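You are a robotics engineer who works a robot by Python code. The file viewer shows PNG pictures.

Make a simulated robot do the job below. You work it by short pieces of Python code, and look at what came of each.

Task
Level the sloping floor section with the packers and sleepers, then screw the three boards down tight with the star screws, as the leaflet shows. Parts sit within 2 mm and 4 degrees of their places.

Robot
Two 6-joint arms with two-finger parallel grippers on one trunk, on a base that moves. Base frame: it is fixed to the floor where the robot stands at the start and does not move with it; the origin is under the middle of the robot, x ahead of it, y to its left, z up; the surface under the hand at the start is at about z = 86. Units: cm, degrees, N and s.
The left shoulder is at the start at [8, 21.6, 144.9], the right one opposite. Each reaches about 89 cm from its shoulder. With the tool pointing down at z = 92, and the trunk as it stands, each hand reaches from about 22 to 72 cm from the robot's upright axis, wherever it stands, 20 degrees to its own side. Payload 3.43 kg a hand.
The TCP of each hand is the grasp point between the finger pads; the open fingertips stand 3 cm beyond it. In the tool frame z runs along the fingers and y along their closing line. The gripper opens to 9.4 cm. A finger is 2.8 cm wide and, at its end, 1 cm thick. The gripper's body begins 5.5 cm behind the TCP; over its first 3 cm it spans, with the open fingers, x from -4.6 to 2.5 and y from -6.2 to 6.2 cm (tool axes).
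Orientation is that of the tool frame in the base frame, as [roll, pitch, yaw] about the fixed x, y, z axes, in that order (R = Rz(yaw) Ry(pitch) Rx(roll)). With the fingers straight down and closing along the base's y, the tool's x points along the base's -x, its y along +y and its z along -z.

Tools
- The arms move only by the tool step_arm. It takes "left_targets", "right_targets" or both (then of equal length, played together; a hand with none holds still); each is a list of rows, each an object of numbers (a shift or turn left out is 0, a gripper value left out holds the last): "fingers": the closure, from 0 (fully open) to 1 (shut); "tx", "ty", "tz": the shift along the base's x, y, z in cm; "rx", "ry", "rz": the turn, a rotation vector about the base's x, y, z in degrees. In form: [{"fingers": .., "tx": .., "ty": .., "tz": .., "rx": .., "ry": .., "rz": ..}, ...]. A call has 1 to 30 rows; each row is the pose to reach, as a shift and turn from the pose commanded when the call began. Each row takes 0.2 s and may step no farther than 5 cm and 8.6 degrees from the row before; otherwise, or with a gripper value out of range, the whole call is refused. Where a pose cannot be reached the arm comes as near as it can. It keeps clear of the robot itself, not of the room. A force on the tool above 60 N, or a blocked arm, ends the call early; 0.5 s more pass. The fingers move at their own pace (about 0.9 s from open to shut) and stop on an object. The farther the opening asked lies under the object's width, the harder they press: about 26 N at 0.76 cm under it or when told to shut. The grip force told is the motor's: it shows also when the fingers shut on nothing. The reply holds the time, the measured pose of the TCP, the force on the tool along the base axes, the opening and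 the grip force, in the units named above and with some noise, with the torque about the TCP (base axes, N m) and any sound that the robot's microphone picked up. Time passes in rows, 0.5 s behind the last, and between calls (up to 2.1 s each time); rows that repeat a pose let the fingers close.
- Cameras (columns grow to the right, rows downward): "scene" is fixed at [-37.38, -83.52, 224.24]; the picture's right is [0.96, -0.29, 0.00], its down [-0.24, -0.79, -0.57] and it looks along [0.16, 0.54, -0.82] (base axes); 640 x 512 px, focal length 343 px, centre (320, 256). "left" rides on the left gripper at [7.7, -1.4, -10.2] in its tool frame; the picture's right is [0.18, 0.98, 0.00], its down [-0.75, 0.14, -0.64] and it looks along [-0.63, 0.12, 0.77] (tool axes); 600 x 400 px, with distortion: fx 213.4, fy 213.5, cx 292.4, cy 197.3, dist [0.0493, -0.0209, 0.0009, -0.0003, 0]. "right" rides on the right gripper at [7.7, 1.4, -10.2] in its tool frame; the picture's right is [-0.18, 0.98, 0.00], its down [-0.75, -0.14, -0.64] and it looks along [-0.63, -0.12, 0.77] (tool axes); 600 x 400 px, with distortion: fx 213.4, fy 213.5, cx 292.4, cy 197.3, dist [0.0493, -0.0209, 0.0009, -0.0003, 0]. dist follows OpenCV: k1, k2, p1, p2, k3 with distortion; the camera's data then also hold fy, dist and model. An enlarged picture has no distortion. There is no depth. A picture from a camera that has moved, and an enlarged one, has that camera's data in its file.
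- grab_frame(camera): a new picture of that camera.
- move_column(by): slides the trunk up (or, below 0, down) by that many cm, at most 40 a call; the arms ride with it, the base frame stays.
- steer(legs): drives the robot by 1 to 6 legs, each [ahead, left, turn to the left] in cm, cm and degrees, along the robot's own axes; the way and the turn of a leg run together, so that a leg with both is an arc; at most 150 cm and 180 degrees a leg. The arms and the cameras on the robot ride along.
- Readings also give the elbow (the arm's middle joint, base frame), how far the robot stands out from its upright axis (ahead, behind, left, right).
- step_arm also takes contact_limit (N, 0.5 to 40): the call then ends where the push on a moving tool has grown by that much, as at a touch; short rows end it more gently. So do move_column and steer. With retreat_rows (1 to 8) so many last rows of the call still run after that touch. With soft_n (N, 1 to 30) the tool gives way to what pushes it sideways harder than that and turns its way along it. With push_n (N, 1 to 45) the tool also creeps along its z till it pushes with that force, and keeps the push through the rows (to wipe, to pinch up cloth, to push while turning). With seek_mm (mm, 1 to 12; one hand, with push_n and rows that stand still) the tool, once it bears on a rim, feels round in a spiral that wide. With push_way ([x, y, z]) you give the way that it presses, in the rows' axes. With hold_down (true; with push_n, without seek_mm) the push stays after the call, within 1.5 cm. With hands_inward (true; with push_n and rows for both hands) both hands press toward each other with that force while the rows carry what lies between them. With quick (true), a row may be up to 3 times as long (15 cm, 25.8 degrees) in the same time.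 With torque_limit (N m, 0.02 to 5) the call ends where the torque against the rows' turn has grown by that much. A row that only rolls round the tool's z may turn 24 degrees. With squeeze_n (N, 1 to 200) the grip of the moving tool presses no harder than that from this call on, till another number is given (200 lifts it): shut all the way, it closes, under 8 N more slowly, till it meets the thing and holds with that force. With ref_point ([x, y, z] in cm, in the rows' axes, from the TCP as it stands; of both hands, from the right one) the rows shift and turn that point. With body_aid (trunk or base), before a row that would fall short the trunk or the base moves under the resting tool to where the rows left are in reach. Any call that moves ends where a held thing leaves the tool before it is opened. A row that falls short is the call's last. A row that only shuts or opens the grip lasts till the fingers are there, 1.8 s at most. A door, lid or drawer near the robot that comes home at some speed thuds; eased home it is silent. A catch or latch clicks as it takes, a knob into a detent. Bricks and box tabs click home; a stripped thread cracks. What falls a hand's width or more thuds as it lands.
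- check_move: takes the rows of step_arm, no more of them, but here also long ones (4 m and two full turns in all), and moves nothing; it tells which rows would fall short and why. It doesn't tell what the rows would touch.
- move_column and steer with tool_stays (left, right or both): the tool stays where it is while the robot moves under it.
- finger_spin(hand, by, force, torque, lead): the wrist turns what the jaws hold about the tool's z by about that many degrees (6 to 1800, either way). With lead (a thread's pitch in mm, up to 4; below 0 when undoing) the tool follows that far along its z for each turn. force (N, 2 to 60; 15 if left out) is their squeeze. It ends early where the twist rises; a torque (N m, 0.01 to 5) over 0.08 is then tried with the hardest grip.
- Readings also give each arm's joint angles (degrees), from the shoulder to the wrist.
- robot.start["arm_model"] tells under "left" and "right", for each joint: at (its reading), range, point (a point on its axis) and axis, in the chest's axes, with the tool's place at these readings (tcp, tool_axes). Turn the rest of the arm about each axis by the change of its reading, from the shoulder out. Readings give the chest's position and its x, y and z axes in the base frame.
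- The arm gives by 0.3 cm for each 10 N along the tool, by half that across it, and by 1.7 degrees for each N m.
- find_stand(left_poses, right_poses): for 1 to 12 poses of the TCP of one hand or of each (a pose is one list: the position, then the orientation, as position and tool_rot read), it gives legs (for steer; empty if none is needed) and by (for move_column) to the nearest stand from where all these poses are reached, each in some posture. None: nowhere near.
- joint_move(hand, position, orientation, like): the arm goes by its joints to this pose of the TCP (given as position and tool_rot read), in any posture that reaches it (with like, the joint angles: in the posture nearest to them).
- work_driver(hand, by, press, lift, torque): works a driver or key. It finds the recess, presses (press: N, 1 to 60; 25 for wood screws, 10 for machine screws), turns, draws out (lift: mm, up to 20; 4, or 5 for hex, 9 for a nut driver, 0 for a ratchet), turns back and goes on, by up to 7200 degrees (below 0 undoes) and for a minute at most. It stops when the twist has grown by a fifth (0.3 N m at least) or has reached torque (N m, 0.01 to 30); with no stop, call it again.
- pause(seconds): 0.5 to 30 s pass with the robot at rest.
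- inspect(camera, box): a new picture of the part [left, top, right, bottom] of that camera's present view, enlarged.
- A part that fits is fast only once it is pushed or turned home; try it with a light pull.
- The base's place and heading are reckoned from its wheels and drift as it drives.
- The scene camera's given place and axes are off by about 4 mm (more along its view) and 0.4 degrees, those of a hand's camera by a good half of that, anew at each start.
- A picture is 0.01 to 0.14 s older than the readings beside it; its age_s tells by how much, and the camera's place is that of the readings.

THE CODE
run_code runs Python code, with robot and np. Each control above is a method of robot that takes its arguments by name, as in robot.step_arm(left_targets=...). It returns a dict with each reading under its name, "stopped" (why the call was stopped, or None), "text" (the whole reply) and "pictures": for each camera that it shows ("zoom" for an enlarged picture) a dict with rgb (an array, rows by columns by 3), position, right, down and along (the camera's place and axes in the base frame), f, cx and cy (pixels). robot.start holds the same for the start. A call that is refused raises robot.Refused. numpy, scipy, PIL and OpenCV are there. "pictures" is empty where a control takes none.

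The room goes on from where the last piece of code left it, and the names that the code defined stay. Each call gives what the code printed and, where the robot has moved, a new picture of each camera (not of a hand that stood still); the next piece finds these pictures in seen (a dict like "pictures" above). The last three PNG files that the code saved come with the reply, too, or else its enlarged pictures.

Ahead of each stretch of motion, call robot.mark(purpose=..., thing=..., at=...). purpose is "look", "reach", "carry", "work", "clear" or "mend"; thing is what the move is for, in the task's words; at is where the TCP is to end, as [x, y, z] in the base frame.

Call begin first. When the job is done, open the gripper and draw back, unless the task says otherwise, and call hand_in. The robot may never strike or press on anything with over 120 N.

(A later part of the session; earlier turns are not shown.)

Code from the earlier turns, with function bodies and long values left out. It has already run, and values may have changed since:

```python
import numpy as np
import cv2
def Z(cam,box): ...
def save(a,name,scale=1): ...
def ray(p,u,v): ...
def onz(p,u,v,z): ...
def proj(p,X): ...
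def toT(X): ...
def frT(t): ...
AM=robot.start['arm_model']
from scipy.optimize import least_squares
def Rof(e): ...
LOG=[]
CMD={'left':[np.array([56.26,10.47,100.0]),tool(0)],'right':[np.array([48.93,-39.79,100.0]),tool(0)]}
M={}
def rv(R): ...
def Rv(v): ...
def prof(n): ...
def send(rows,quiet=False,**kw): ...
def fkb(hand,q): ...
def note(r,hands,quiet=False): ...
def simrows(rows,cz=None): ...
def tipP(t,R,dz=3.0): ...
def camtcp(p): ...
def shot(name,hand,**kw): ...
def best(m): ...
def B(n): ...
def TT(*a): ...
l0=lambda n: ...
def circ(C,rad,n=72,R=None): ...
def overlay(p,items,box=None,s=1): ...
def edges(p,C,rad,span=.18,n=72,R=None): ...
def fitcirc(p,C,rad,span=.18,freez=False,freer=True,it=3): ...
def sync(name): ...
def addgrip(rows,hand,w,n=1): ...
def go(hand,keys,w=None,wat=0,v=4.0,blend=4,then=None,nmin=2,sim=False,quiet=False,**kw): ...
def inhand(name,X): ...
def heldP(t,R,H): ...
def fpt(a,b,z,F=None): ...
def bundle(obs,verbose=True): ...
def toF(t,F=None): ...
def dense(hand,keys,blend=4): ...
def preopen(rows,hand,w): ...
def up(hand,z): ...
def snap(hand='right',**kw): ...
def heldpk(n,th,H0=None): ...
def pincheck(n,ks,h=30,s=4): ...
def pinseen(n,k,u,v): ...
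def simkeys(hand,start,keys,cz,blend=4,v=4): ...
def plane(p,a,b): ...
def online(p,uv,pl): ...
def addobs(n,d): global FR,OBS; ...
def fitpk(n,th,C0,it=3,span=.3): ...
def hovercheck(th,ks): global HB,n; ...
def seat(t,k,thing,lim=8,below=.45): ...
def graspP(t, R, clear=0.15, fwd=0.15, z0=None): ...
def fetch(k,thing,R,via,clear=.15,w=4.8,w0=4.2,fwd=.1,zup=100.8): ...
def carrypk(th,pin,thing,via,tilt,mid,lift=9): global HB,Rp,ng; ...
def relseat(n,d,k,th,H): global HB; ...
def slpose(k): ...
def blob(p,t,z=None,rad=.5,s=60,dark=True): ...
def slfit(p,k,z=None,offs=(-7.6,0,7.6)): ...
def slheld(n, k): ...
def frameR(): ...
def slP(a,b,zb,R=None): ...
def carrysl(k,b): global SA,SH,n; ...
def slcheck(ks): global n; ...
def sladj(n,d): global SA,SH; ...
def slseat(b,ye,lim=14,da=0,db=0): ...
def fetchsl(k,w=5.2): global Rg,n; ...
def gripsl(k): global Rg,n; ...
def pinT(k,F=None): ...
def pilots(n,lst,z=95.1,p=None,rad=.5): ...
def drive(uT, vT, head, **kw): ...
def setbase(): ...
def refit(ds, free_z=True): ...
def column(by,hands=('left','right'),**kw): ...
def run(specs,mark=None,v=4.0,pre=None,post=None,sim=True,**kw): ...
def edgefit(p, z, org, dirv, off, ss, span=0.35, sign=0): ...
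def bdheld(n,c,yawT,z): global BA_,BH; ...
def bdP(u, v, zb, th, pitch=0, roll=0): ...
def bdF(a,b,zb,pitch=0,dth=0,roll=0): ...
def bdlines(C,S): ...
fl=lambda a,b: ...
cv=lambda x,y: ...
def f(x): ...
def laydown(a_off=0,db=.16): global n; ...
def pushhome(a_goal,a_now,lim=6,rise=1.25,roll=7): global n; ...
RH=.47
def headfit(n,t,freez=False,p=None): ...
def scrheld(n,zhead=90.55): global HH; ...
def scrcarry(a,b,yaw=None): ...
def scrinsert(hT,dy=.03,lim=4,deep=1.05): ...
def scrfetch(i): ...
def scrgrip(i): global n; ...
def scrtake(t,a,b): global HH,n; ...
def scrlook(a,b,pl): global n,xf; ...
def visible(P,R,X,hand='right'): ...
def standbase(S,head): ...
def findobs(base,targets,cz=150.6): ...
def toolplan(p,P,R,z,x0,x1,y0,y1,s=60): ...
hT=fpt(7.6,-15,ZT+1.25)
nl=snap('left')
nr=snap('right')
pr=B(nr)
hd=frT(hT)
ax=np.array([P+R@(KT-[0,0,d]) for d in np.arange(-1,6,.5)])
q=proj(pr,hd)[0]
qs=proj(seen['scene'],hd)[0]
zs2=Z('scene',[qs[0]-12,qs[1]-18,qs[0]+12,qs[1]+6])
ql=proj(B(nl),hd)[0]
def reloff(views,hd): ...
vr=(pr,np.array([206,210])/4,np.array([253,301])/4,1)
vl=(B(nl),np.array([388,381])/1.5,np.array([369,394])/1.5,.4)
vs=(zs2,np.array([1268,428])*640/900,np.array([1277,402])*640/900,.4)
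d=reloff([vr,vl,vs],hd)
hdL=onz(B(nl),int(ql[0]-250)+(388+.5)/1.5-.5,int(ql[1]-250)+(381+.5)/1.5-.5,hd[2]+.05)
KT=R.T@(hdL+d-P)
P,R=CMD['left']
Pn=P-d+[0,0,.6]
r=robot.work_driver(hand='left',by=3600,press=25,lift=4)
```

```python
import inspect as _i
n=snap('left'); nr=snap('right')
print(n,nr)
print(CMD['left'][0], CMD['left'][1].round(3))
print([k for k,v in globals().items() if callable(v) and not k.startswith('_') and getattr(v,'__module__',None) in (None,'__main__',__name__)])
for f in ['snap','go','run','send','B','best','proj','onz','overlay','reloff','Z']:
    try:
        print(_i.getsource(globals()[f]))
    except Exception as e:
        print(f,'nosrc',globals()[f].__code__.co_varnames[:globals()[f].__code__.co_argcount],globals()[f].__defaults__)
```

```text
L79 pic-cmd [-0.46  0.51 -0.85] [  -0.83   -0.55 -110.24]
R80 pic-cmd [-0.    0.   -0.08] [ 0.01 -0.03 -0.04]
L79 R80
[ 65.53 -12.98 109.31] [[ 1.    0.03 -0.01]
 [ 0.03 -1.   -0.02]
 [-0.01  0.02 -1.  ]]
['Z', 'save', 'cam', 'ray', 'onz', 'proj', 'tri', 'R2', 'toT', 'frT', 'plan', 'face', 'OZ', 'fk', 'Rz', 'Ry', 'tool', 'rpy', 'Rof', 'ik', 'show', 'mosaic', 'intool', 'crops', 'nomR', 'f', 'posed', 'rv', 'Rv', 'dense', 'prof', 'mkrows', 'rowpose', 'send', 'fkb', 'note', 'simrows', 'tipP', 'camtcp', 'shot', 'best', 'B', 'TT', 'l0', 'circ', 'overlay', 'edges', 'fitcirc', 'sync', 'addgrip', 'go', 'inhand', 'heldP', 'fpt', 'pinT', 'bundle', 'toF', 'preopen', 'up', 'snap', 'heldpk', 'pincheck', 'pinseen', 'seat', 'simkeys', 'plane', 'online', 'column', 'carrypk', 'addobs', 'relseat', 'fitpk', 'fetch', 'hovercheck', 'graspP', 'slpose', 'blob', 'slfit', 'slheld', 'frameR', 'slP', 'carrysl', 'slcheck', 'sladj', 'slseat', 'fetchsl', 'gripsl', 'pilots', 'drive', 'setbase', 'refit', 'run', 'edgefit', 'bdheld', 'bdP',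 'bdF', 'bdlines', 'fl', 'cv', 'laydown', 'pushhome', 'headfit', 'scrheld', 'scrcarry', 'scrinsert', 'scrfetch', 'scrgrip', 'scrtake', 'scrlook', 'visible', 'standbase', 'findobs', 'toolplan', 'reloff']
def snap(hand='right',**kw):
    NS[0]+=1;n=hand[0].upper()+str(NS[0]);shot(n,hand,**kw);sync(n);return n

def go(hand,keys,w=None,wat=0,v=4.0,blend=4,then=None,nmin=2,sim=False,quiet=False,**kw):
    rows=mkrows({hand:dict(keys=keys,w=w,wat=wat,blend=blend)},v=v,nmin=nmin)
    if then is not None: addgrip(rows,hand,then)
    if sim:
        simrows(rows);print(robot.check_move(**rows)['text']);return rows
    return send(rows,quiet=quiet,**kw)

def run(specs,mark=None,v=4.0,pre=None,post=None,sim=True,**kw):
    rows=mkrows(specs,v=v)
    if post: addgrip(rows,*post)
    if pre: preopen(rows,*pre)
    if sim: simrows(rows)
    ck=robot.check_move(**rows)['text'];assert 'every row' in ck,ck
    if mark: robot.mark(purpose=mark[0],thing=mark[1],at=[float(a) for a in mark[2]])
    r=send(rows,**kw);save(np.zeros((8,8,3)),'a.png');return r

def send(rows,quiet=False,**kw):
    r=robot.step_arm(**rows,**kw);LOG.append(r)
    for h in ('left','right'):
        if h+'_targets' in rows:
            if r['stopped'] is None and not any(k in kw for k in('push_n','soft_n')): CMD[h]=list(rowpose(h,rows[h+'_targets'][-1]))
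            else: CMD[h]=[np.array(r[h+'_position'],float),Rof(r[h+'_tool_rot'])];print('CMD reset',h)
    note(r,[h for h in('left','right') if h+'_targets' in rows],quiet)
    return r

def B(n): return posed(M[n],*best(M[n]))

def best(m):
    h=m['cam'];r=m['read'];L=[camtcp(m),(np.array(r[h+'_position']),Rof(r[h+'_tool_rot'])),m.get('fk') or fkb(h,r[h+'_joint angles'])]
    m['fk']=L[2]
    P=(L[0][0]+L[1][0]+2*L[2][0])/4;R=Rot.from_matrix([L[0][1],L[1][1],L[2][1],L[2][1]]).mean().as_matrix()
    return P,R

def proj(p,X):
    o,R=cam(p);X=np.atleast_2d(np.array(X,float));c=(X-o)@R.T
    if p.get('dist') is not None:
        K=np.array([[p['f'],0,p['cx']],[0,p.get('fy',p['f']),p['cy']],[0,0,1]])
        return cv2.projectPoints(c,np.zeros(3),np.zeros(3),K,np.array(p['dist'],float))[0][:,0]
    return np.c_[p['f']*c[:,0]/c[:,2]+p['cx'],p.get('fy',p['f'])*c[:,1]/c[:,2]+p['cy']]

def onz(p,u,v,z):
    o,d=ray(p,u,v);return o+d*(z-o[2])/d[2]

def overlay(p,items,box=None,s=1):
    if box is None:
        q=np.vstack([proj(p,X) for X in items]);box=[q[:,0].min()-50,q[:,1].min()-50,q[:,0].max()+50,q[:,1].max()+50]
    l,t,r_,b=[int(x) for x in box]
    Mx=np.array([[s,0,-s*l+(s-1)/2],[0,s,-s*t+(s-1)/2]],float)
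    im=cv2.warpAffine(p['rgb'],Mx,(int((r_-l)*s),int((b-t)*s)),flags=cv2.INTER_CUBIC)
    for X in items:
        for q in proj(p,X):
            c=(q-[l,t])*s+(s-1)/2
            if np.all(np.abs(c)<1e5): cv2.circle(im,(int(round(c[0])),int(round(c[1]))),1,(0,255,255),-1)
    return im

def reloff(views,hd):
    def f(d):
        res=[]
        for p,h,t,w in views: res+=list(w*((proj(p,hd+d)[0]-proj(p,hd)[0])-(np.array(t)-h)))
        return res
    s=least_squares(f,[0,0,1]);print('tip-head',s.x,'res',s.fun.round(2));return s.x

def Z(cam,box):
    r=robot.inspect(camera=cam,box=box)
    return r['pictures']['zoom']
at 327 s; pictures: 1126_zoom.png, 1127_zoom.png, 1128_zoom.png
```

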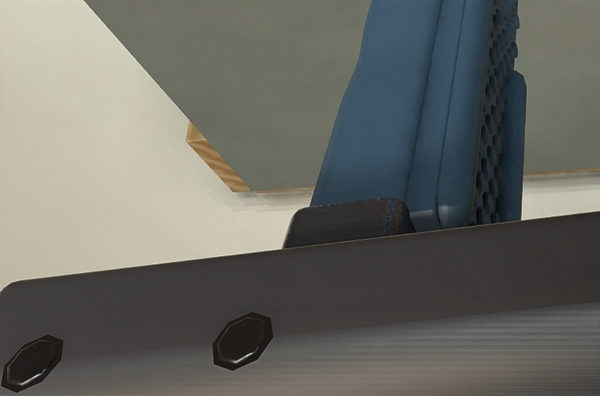

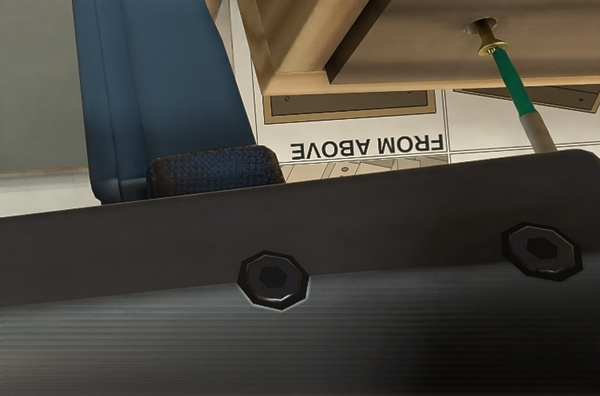

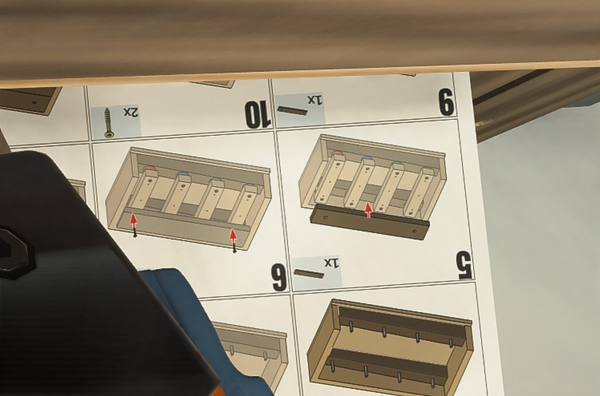

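```python
print(LOG[-1]['text'])
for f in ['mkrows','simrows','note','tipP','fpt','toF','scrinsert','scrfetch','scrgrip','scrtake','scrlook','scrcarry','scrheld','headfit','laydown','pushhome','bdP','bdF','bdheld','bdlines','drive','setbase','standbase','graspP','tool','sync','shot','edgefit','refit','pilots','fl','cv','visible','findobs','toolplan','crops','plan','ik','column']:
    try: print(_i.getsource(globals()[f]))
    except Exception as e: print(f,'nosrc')
p=B('R80');hd=fpt(7.6,-15,97.03)
q=proj(p,hd)[0];print(hd,q)
im=overlay(p,[np.array([fpt(7.6,-15,z) for z in np.arange(97.03,99.04,.25)])],box=[q[0]-60,q[1]-40,q[0]+70,q[1]+90],s=6)
save(im,'a.png')
```

```text
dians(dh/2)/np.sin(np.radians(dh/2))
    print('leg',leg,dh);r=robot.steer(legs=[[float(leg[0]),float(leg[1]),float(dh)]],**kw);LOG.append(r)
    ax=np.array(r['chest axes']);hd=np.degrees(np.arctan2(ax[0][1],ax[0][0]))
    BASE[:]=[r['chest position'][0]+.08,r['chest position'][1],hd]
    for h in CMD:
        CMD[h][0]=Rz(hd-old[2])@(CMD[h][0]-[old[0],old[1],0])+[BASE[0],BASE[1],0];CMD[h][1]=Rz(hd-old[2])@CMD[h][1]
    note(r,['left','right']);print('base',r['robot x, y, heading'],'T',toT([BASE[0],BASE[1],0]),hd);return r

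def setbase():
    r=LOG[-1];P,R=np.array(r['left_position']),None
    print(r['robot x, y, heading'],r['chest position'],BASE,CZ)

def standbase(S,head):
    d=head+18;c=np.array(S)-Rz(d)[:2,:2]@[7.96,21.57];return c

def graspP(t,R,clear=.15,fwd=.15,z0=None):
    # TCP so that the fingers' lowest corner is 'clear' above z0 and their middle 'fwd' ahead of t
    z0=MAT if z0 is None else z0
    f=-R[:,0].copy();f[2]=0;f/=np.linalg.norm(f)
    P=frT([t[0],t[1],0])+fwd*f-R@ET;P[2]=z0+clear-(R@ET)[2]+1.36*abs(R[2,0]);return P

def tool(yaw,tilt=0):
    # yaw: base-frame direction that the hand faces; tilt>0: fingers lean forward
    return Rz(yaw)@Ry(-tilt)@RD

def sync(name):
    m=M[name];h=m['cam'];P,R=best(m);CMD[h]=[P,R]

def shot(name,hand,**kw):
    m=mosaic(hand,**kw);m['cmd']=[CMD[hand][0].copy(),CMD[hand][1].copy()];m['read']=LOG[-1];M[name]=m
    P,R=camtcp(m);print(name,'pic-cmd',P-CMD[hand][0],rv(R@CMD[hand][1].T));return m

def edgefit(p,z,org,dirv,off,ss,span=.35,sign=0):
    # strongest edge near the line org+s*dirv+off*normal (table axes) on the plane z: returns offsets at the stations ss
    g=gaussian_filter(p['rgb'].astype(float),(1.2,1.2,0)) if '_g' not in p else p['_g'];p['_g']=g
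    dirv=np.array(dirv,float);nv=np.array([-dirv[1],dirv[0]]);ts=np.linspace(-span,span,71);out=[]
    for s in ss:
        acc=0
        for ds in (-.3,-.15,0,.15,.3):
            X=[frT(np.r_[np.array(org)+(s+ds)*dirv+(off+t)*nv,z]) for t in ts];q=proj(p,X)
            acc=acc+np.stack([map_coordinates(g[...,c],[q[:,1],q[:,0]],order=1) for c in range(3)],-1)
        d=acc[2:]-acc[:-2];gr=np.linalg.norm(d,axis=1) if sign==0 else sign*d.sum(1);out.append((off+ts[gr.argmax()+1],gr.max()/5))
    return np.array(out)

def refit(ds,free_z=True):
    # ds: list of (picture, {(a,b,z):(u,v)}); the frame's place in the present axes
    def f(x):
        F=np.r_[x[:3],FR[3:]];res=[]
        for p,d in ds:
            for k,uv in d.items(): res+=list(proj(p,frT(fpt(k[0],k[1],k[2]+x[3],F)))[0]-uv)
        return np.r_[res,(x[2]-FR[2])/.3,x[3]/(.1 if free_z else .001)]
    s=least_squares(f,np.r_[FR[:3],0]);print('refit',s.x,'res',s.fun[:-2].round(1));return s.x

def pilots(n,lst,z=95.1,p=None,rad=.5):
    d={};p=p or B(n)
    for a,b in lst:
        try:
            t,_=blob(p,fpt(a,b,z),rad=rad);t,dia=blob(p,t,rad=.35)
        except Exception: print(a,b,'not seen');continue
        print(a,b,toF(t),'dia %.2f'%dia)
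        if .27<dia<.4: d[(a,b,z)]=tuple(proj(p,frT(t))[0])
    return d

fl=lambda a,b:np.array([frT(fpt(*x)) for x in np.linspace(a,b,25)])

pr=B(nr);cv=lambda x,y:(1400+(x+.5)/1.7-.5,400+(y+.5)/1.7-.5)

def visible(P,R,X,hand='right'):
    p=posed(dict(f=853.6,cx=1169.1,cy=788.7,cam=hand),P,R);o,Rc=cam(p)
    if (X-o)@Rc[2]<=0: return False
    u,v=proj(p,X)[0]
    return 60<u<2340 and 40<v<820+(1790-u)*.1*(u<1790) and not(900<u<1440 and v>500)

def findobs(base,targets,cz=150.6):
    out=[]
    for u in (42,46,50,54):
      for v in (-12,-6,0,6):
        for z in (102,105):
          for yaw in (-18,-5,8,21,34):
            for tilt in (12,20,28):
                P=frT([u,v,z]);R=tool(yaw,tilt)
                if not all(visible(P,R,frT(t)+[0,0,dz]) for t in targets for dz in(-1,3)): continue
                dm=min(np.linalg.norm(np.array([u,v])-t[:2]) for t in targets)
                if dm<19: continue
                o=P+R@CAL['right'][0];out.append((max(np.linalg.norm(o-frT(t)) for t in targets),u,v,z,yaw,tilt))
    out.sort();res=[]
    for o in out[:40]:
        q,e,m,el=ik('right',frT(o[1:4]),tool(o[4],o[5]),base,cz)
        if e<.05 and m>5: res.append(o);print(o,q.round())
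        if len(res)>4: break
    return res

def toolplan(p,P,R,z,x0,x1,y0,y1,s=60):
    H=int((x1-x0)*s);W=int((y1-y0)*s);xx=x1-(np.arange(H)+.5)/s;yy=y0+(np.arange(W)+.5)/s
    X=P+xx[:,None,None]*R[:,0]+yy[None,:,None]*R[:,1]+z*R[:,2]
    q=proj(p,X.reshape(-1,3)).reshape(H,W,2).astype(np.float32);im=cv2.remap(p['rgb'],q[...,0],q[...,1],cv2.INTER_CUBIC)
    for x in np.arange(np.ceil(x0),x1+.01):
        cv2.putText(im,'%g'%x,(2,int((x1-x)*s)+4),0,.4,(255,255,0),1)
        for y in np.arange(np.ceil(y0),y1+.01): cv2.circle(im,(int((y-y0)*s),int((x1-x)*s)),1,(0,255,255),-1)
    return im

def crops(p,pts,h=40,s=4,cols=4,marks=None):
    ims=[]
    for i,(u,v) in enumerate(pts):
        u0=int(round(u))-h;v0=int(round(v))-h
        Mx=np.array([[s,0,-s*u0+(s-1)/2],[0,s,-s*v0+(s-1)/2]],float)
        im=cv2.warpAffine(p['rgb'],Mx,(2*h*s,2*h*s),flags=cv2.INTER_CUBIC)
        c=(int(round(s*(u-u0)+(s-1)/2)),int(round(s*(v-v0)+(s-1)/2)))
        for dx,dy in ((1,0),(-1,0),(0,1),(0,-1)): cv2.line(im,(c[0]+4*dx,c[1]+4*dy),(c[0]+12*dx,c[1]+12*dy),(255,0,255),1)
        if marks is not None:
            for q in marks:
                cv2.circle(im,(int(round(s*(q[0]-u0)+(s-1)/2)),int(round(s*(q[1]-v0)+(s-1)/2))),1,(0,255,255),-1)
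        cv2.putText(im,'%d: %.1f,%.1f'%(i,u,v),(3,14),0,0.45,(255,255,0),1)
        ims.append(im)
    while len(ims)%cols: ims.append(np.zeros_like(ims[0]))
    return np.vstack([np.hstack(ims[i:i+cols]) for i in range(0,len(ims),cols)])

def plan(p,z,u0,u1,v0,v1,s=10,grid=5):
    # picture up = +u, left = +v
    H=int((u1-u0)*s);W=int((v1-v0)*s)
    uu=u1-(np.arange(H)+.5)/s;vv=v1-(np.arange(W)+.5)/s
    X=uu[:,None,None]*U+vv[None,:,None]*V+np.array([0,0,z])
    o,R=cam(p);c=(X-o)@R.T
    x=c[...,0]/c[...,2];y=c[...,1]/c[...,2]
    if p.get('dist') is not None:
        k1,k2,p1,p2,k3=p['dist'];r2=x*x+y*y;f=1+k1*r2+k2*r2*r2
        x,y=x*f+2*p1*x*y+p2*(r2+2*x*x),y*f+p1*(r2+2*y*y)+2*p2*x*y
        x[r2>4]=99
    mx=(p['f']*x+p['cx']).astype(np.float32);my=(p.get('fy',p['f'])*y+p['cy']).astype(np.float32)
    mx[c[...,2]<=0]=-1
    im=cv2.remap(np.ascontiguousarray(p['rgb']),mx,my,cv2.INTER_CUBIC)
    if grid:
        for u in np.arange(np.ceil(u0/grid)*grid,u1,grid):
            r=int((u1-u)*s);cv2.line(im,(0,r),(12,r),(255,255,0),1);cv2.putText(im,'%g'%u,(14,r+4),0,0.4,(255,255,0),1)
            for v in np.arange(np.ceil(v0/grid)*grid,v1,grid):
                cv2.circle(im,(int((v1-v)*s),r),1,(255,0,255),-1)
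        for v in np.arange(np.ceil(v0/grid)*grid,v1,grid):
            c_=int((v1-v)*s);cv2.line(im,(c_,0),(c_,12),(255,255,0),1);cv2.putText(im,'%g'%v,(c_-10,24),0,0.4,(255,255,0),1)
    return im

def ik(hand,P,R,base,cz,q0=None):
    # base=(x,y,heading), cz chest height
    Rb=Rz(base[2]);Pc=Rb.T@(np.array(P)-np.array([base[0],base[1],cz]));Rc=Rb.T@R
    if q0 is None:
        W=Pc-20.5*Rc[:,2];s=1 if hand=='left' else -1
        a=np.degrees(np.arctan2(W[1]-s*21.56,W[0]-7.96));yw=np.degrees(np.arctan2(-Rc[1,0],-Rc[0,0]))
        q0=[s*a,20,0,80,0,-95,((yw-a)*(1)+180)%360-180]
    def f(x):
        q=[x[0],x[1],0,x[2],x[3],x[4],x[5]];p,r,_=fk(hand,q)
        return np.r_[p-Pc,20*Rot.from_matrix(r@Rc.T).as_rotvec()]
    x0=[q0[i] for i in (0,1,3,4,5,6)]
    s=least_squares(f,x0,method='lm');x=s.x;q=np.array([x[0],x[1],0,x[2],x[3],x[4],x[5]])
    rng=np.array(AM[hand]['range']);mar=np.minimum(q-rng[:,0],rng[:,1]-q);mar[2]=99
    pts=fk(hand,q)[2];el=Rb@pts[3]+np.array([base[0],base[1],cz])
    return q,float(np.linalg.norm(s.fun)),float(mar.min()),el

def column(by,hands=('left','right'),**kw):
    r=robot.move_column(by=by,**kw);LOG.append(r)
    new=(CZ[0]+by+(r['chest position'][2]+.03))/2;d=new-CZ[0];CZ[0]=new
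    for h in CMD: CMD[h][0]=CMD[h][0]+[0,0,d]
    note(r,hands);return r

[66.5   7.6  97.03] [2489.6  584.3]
at 327 s; pictures: a.png
```

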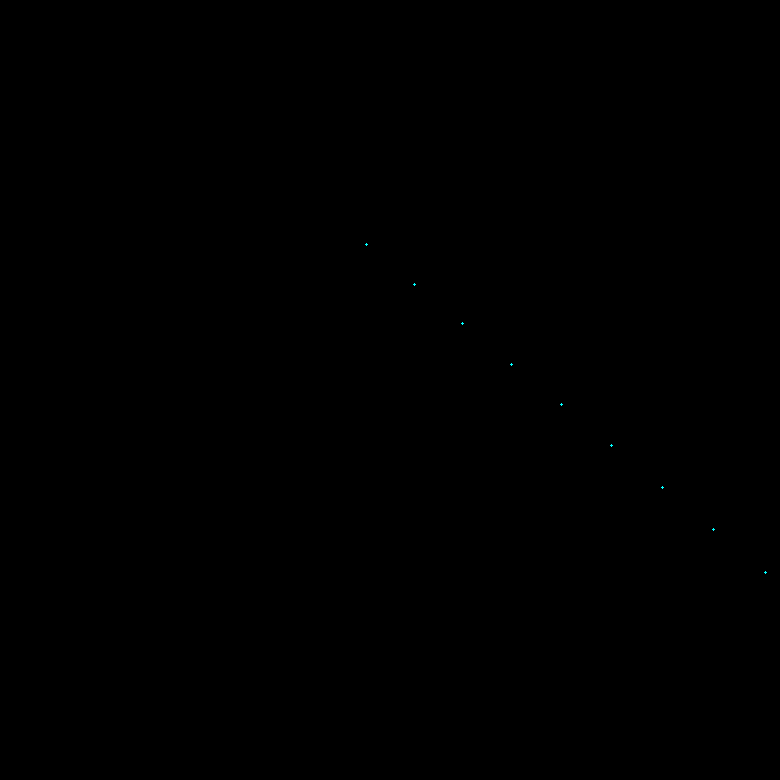

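```python
print(LOG[-1]['text'])
p=B('R80');hd=frT(fpt(7.6,-15,97.03))
q=proj(p,hd)[0];print(hd,q)
im=overlay(p,[np.array([frT(fpt(7.6,-15,z)) for z in np.arange(97.03,99.04,.25)])],box=[q[0]-60,q[1]-40,q[0]+70,q[1]+90],s=6)
save(im,'a.png')
```

```text
clock: 326.9
left_position: [65.46, -12.94, 109.2]
left_tool_rot: [179.0, 0.4, 1.9]
left_ft_force: [-1.0, 0.1, -1.1]
left_ft_torque: [0.0, 0.03, 0.03]
left_grip_width: 2.56
left_grip_force: 25.8
left_joint angles: [-35.7, 44.8, 0.0, 56.1, 0.9, -100.4, -130.0]
left_elbow: [44.14, 11.23, 127.38]
right_position: [47.77, -24.76, 104.75]
right_tool_rot: [179.8, 18.2, 170.1]
right_ft_force: [-0.5, -0.1, -0.7]
right_ft_torque: [0.03, -0.03, -0.03]
right_grip_width: 2.2
right_grip_force: 0.0
right_joint angles: [16.1, -8.6, 0.0, 123.9, 5.9, -97.9, -16.7]
right_elbow: [14.77, -9.27, 114.25]
trunk travel left (down, up): [-83.6, 0.4]
robot x, y, heading: [13.09, 12.46, -12.2]
stands out: [66.7, 35.4, 37.3, 37.9]
chest position: [13.07, 12.48, 150.5]
chest axes: [[0.9775, -0.2108, -0.0005], [0.2108, 0.9775, 0.0001], [0.0004, -0.0002, 1.0]]
stops so far: 2
turned: 413.0
[ 65.6  -13.32  97.03] [1668.91  748.9 ]
at 327 s; pictures: a.png
```

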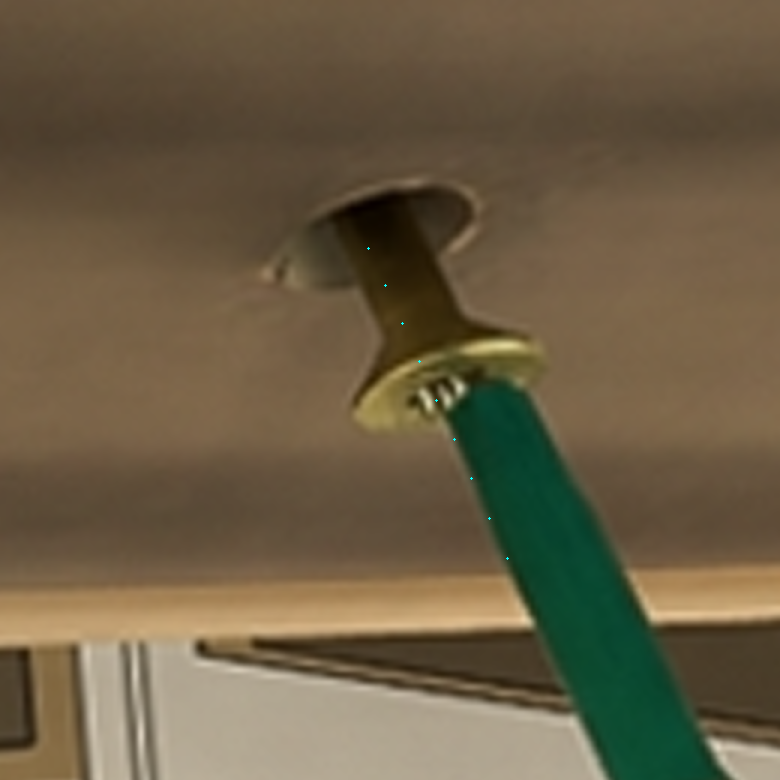

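```python
pl=B('L79');P,R=CMD['left'];tip=P+R@KT;print('tip T',toT(tip),toF(toT(tip)),'KT',KT)
hd=frT(fpt(7.6,-15,98.03))
q=proj(pl,hd)[0];print(q,proj(pl,tip))
im=overlay(pl,[circ(hd,RH,20),tip[None]],box=[q[0]-60,q[1]-60,q[0]+60,q[1]+60],s=6)
save(im,'a.png')
print(AM['left']['range'])
print(LOG[-2]['text'])
```

```text
tip T [66.47  7.9  98.12] [  7.54 -14.7   98.12] KT [ 0.19 -0.14 11.18]
[1174.69  468.47] [[1163.54  464.93]]
[[-107.0, 107.0], [-66.0, 124.0], [0.0, 0.0], [2.0, 147.0], [-164.0, 164.0], [-115.0, 115.0], [-172.0, 172.0]]
clock: 264.3
left_position: [65.91, -13.29, 110.18]
left_tool_rot: [179.8, 0.0, 112.3]
left_ft_force: [0.4, -0.2, -0.6]
left_ft_torque: [-0.02, -0.03, 0.02]
left_grip_width: 2.57
left_grip_force: 26.3
left_joint angles: [-35.9, 46.6, 0.0, 54.2, -0.2, -100.8, -19.6]
left_elbow: [44.68, 10.32, 128.3]
right_position: [47.75, -24.75, 104.72]
right_tool_rot: [179.8, 18.2, 170.1]
right_ft_force: [0.6, 0.8, 0.1]
right_ft_torque: [-0.04, -0.02, -0.02]
right_grip_width: 2.2
right_grip_force: 0.1
right_joint angles: [16.1, -8.6, 0.0, 123.9, 5.9, -97.9, -16.8]
right_elbow: [14.77, -9.27, 114.25]
left joints allow a turn about the tool's z of: [150.0, -190.0]
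trunk travel left (down, up): [-83.7, 0.3]
robot x, y, heading: [13.09, 12.45, -12.2]
stands out: [62.7, 35.4, 37.4, 37.9]
chest position: [13.05, 12.5, 150.5]
chest axes: [[0.9775, -0.211, -0.0003], [0.211, 0.9775, 0.0001], [0.0003, -0.0001, 1.0]]
stops so far: 2
at 327 s; pictures: a.png
```

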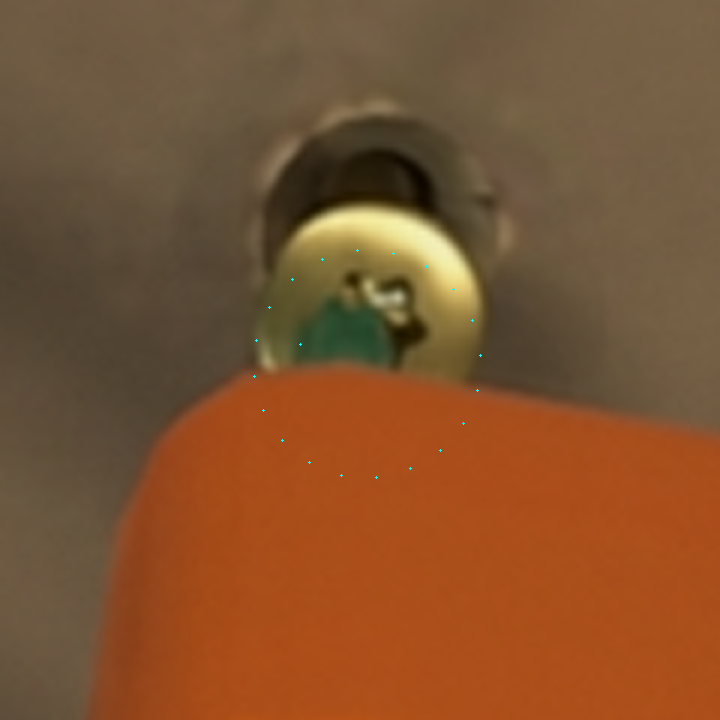

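```python
hd=frT(fpt(7.6,-15,98.03))
d=reloff([(B('L79'),np.array([1176,460.5]),(1171.5,463.8),1),(B('R80'),np.array([1683,772.5]),(1690,774.3),1)],hd)
P,R=CMD['left'];tip=P+R@KT
def upright(R):
    ax=np.cross(R[:,2],[0,0,-1.]);return Rv(np.degrees(np.arcsin(np.linalg.norm(ax)))*ax/max(np.linalg.norm(ax),1e-9))@R
Rn=upright(R);tipn=tip-d+[0,0,.5];print(tipn-tip,rv(Rn@R.T))
```

```text
tip-head [-0.06  0.12  0.15] res [-0.77  0.06 -0.81  0.35]
[ 0.06 -0.12  0.35] [ 0.99 -0.33 -0.  ]
at 327 s; pictures: none, as the robot has not moved
```

```python
Pn=tipn-Rn@KT
robot.mark(purpose='work',thing='star screw',at=Pn.tolist())
r=go('left',[(Pn,Rn)],v=1.0)
r=robot.work_driver(hand='left',by=3600,press=25,lift=4);LOG.append(r)
print({k:r[k] for k in r if k.startswith('left') or k in('clock','stopped','turned')});print([l for l in r['text'].split('\n') if not l.startswith(('left_','right_','chest','trunk','robot','stands'))])
def lookR(a,b,name=None):
    nr=snap('right',cols=(2,3));p=B(nr);q=proj(p,frT(fpt(a,b,97.03)))[0];box=[int(q[0])-60,int(q[1])-40,int(q[0])+70,int(q[1])+90]
    save(overlay(p,[np.array([frT(fpt(a,b,z)) for z in np.arange(97.03,99.04,.25)])],box=box,s=5),'b.png');print(nr,box);return nr
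def lookL():
    n=snap('left',cols=(1,2));p=B(n);P,R=CMD['left'];tip=P+R@KT;q=proj(p,tip)[0];box=[int(q[0])-50,int(q[1])-55,int(q[0])+70,int(q[1])+45]
    save(overlay(p,[tip[None]],box=box,s=5),'a.png');print(n,box,'tip',toF(toT(tip)));return n
nr=lookR(7.6,-15);n=lookL()
```

```text
left cmdT [ 66.43   7.61 109.66] meas-cmd [ 0.02  0.12 -0.15] [-0.1   0.1  -0.05] fk-cmd [ 0.14 -0.04  0.11] [-0.14 -0.01 -0.08] 
   F [0.2, 0.4, -0.4] M [-0.01, 0.02, 0.04] w 2.56 gf 25.8 q [-36.1, 45.8, 0.0, 54.9, 0.1, -100.6, -129.8]
t 327.6 stopped None chest [13.06, 12.47, 150.5] []
{'stopped': None, 'clock': 385.2, 'left_position': [65.46, -13.11, 108.62], 'left_tool_rot': [179.8, 1.2, 7.6], 'left_ft_force': [0.2, 0.8, -1.2], 'left_ft_torque': [0.0, 0.02, 0.02], 'left_grip_width': 2.56, 'left_grip_force': 25.6, 'left_joint angles': [-35.8, 46.0, 0.0, 52.7, 1.1, -99.2, -124.2], 'left_elbow': [44.53, 10.75, 127.71], 'turned': 737.0}
['clock: 385.2', 'stops so far: 2', 'turned: 737.0']
R81 pic-cmd [-0.15  0.19  0.04] [-0.03 -0.03 -0.03]
R81 [1606, 709, 1736, 839]
L82 pic-cmd [ 0.09  0.13 -1.11] [-0.36  1.14  5.9 ]
L82 [1113, 409, 1233, 509] tip [  7.45 -14.85  97.48]
at 385 s; pictures: scene, left, b.png, a.png
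```

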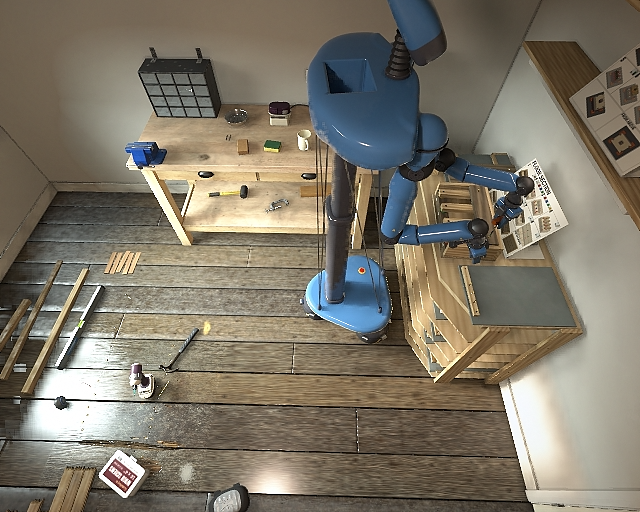

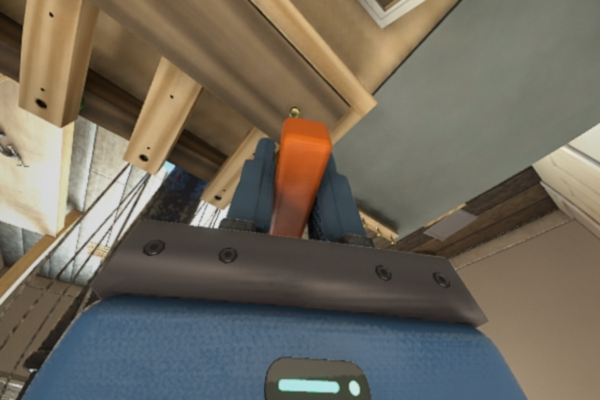

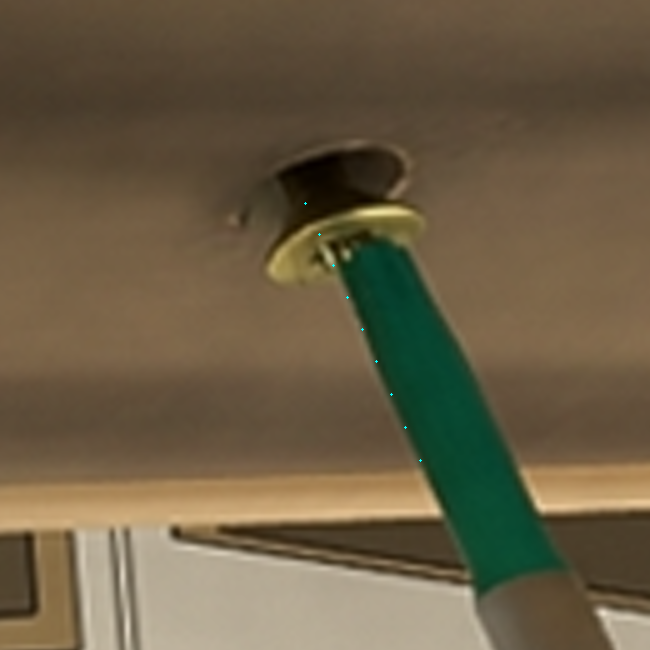

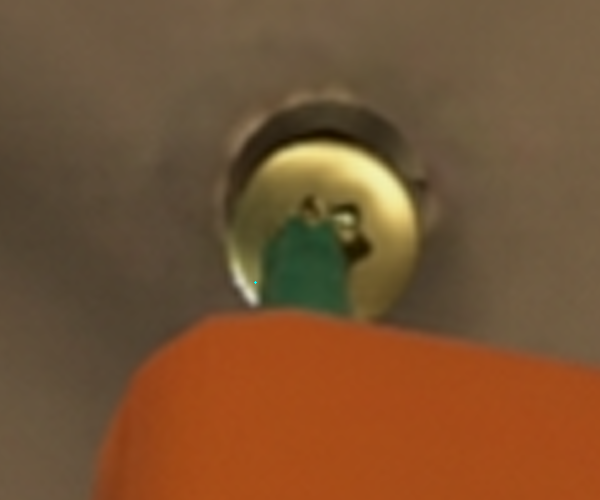

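```python
def tiptool(n,uv,z=11.18):
    p=B(n);P,R=best(M[n]);o,d=ray(p,*uv);o=R.T@(o-P);d=R.T@d;return o+d*(z-o[2])/d[2]
print(tiptool('L79',(1171.5,463.8)),tiptool('L82',(1174,459)))
hd=frT(fpt(7.6,-15,97.45))
d=reloff([(B('L82'),np.array([1178,456.4]),(1174,459),1),(B('R81'),np.array([1675.2,758]),(1681.6,760),1)],hd)
P,R=CMD['left'];print(rv(upright(R)@R.T),R.T@[0,0,-1.])
```

```text
[ 0.25  0.05 11.18] [ 0.38  0.09 11.18]
tip-head [-0.04  0.11  0.15] res [-0.8  -0.02 -0.85  0.39]
[ 0.37 -1.13  0.  ] [ 0.02 -0.    1.  ]
at 385 s; pictures: none, as the robot has not moved
```

```python
KT=np.array([.32,-.06,11.18])
def reseat(d,h=.5):
    P,R=CMD['left'];tip=P+R@KT;Rn=upright(R);tipn=tip-d+[0,0,h];Pn=tipn-Rn@KT
    robot.mark(purpose='work',thing='star screw',at=Pn.tolist())
    return go('left',[(Pn,Rn)],v=1.0,quiet=True)
def wd(**kw):
    k=dict(by=3600,press=25,lift=4);k.update(kw)
    r=robot.work_driver(hand='left',**k);LOG.append(r)
    print({k:r[k] for k in r if k.startswith('left') and 'elbow' not in k or k in('stopped',)});print([l for l in r['text'].split('\n') if not l.startswith(('left_','right_','chest','trunk','robot','stands'))]);return r
reseat(d);r=wd()
nr=lookR(7.6,-15);n=lookL()
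```

```text
t 386.1 stopped None chest [13.07, 12.48, 150.5] []
{'stopped': None, 'left_position': [65.35, -13.15, 108.03], 'left_tool_rot': [179.7, 1.8, 5.5], 'left_ft_force': [-0.2, 0.4, 0.3], 'left_ft_torque': [0.03, 0.0, 0.03], 'left_grip_width': 2.56, 'left_grip_force': 26.1, 'left_joint angles': [-35.6, 46.0, 0.0, 51.9, 1.6, -98.7, -126.4]}
['clock: 433.2', 'stops so far: 2', 'turned: 554.0']
R83 pic-cmd [-0.02  0.16 -0.06] [-0.03 -0.02 -0.05]
R83 [1607, 708, 1737, 838]
L84 pic-cmd [ 0.07  0.41 -0.85] [-0.49  1.72 -2.  ]
L84 [1117, 405, 1237, 505] tip [  7.4  -14.88  97.02]
at 433 s; pictures: scene, left, b.png, a.png
```

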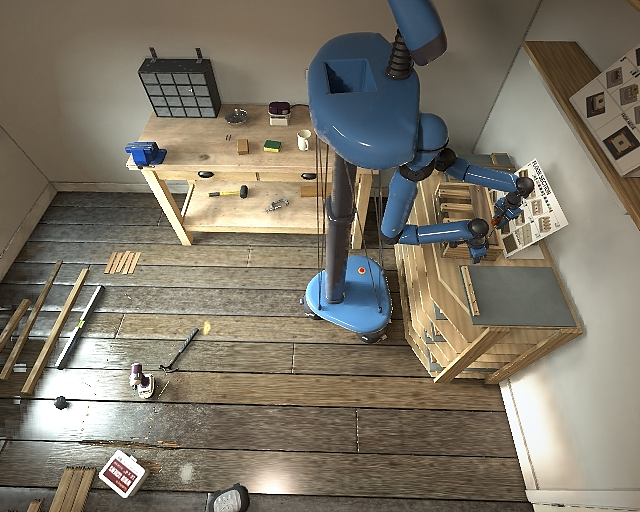

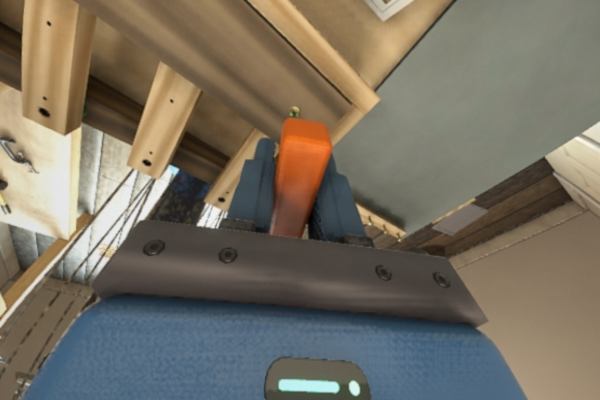

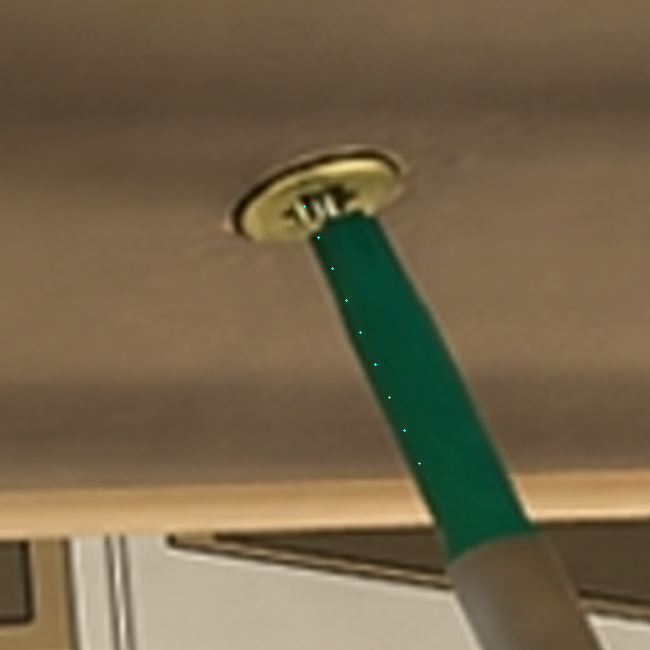

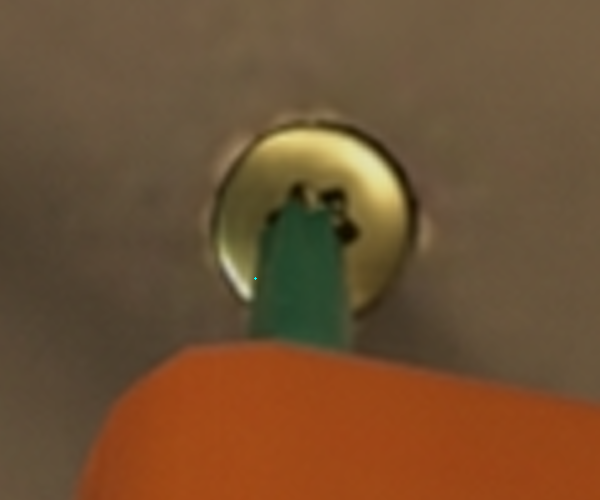

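```python
print(r['text']);print(r.keys())
print(tiptool('L84',(1117+303/5,405+238/5)))
save(np.zeros((8,8,3)),'a.png')
```

```text
clock: 433.2
left_position: [65.35, -13.15, 108.03]
left_tool_rot: [179.7, 1.8, 5.5]
left_ft_force: [-0.2, 0.4, 0.3]
left_ft_torque: [0.03, 0.0, 0.03]
left_grip_width: 2.56
left_grip_force: 26.1
left_joint angles: [-35.6, 46.0, 0.0, 51.9, 1.6, -98.7, -126.4]
left_elbow: [44.45, 11.15, 127.95]
right_position: [47.64, -24.87, 104.87]
right_tool_rot: [179.8, 18.2, 170.2]
right_ft_force: [0.2, -0.3, -0.1]
right_ft_torque: [-0.03, 0.01, 0.01]
right_grip_width: 2.2
right_grip_force: 0.0
right_joint angles: [16.1, -8.6, 0.0, 123.9, 5.9, -97.9, -16.7]
right_elbow: [14.77, -9.27, 114.25]
trunk travel left (down, up): [-83.6, 0.4]
robot x, y, heading: [13.08, 12.46, -12.2]
stands out: [66.7, 35.4, 37.3, 37.9]
chest position: [12.98, 12.5, 150.43]
chest axes: [[0.9775, -0.2109, -0.0006], [0.2109, 0.9775, 0.0001], [0.0005, -0.0002, 1.0]]
stops so far: 2
turned: 554.0
dict_keys(['stopped', 'text', 'clock', 'left_position', 'left_tool_rot', 'left_ft_force', 'left_ft_torque', 'left_grip_width', 'left_grip_force', 'left_joint angles', 'left_elbow', 'right_position', 'right_tool_rot', 'right_ft_force', 'right_ft_torque', 'right_grip_width', 'right_grip_force', 'right_joint angles', 'right_elbow', 'trunk travel left (down, up)', 'robot x, y, heading', 'stands out', 'chest position', 'chest axes', 'stops so far', 'turned', 'pictures'])
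[ 0.55  0.15 11.18]
at 433 s; pictures: a.png
```

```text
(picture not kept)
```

```python
print(RH)
p=B('R83');q=np.array([1670.6,747.4]);C=onz(p,*q,97.03)
zz=Z('right',[405,178,431,196]);print(zz['rgb'].shape,zz['f'])
pl=B('L84')
im1=overlay(p,[circ(C,RH,24),circ(C,.5,24)],[1645,730,1697,765],14)
Cl=onz(pl,1117+314/5,405+221/5,97.03)
im2=overlay(pl,[circ(Cl,RH,24),circ(Cl,.5,24)],[1154,424,1206,472],14)
save(np.vstack([im1,im2]),'a.png')
```

```text
0.47
(396, 600, 3) 2657.6
at 433 s; pictures: a.png
```

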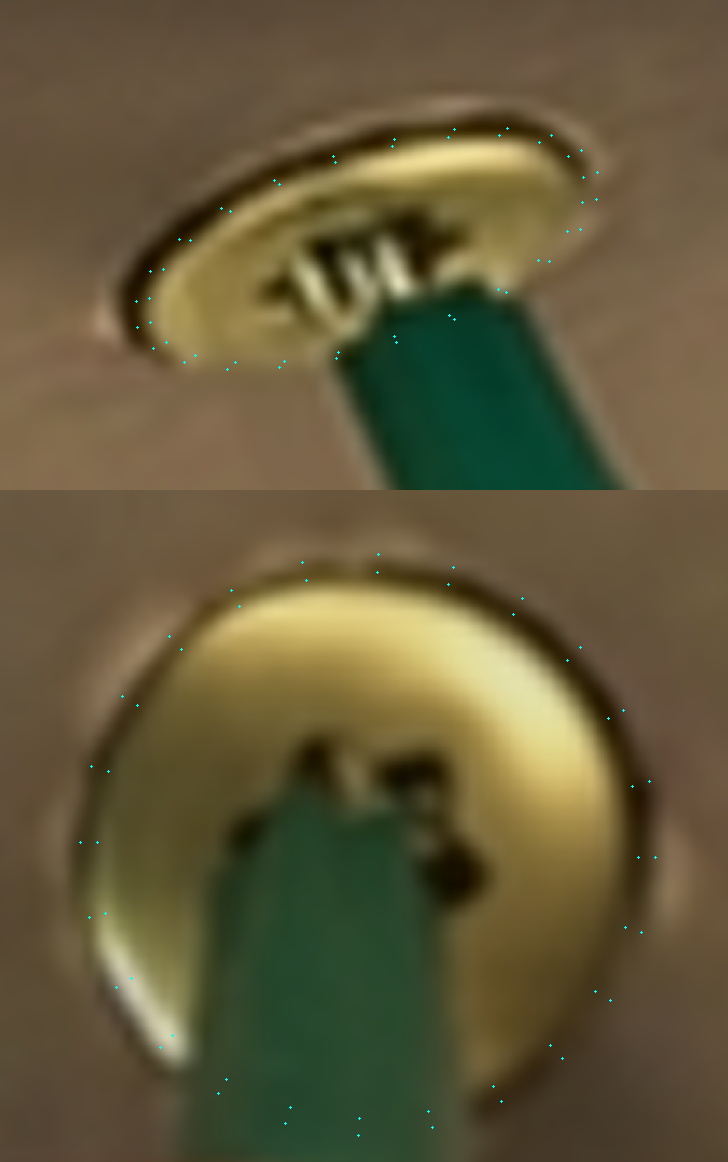

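```python
hd=frT(fpt(7.6,-15,97.07))
d=reloff([(B('L84'),np.array([1179.8,449.2]),(1177.6,452.6),1),(B('R83'),np.array([1670.6,747.4]),(1677.4,753.2),1)],hd)
KT=np.array([.45,0,11.18])
reseat(d);r=wd(by=360)
nr=lookR(7.6,-15);n=lookL()
```

```text
tip-head [-0.    0.08  0.28] res [-0.96  0.01 -1.04  0.47]
t 434.1 stopped None chest [12.95, 12.48, 150.43] []
{'stopped': 'the grip bears no more twist', 'left_position': [65.78, -13.26, 107.54], 'left_tool_rot': [179.8, 2.5, 102.2], 'left_ft_force': [-1.8, 1.9, 2.4], 'left_ft_torque': [0.11, 0.19, 0.01], 'left_grip_width': 2.57, 'left_grip_force': 26.3, 'left_joint angles': [-35.7, 44.2, 0.0, 54.3, 1.1, -96.2, -29.8]}
['clock: 450.8', 'stops so far: 2', 'turned: 83.0', 'stopped: the grip bears no more twist']
R85 pic-cmd [-0.07  0.17 -0.04] [-0.03 -0.01 -0.06]
R85 [1606, 708, 1736, 838]
L86 pic-cmd [ 0.76 -0.   -0.97] [-2.44  1.54 96.65]
L86 [1120, 400, 1240, 500] tip [  7.9  -14.96  96.45]
at 451 s; pictures: scene, left, b.png, a.png
```

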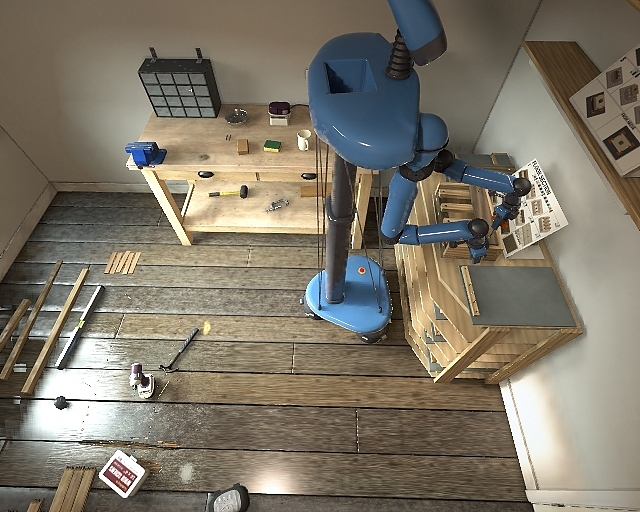

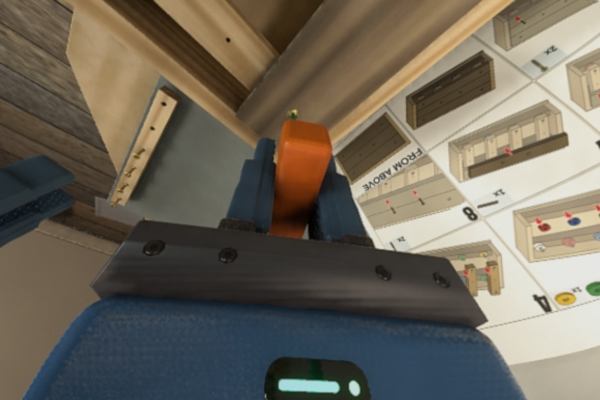

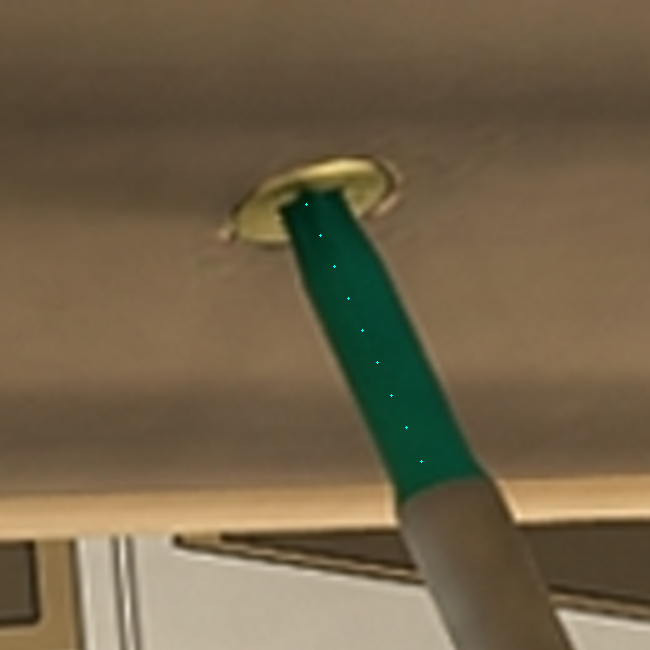

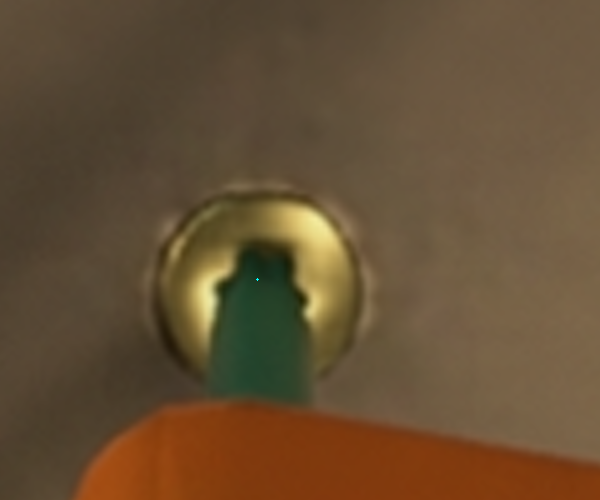

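```python
print(tiptool('L86',(1172,456),10.85))
def snug(deg,lim,n=4,push=25):
    r0=LOG[-1];R=Rof(r0['left_tool_rot']);ref=(R@KT).tolist()
    rows=[dict(rz=0)]*2+[dict(rz=-deg*(i+1)/n) for i in range(n)]+[dict(rz=-deg)]*2
    r=robot.step_arm(left_targets=rows,push_n=push,push_way=[0,0,-1],ref_point=ref,torque_limit=lim);LOG.append(r)
    print('F',r['left_ft_force'],'M',r['left_ft_torque'],'w',r['left_grip_width'],r['left_grip_force'],'P',r['left_position'],r['left_tool_rot'],'J7',r['left_joint angles'][6],r['stopped'],[l for l in r['text'].split('\n') if not l.startswith(('left_','right_','chest','trunk','robot','stands'))]);return r
robot.mark(purpose='work',thing='star screw',at=CMD['left'][0].tolist())
r=snug(8,0.9)
n=lookL()
```

```text
[ 0.55  0.01 10.85]
F [-2.7, 0.3, 3.5] M [0.09, 0.41, 0.37] w 2.77 26.4 P [66.03, -13.86, 107.43] [179.8, 2.9, 96.0] J7 -36.0 stopped in row 7 (left hand): the torque grew by the amount asked; the commanded pose is now the measured one ['clock: 453.1', "left joints allow a turn about the tool's z of: [130.0, -200.0]", 'stops so far: 2', 'stopped in row 7 (left hand): the torque grew by the amount asked; the commanded pose is now the measured one']
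L87 pic-cmd [ 0.25 -0.36 -0.14] [-0.45  0.04 -6.  ]
L87 [1120, 400, 1240, 500] tip [  8.25 -15.43  96.35]
at 453 s; pictures: scene, left, a.png
```

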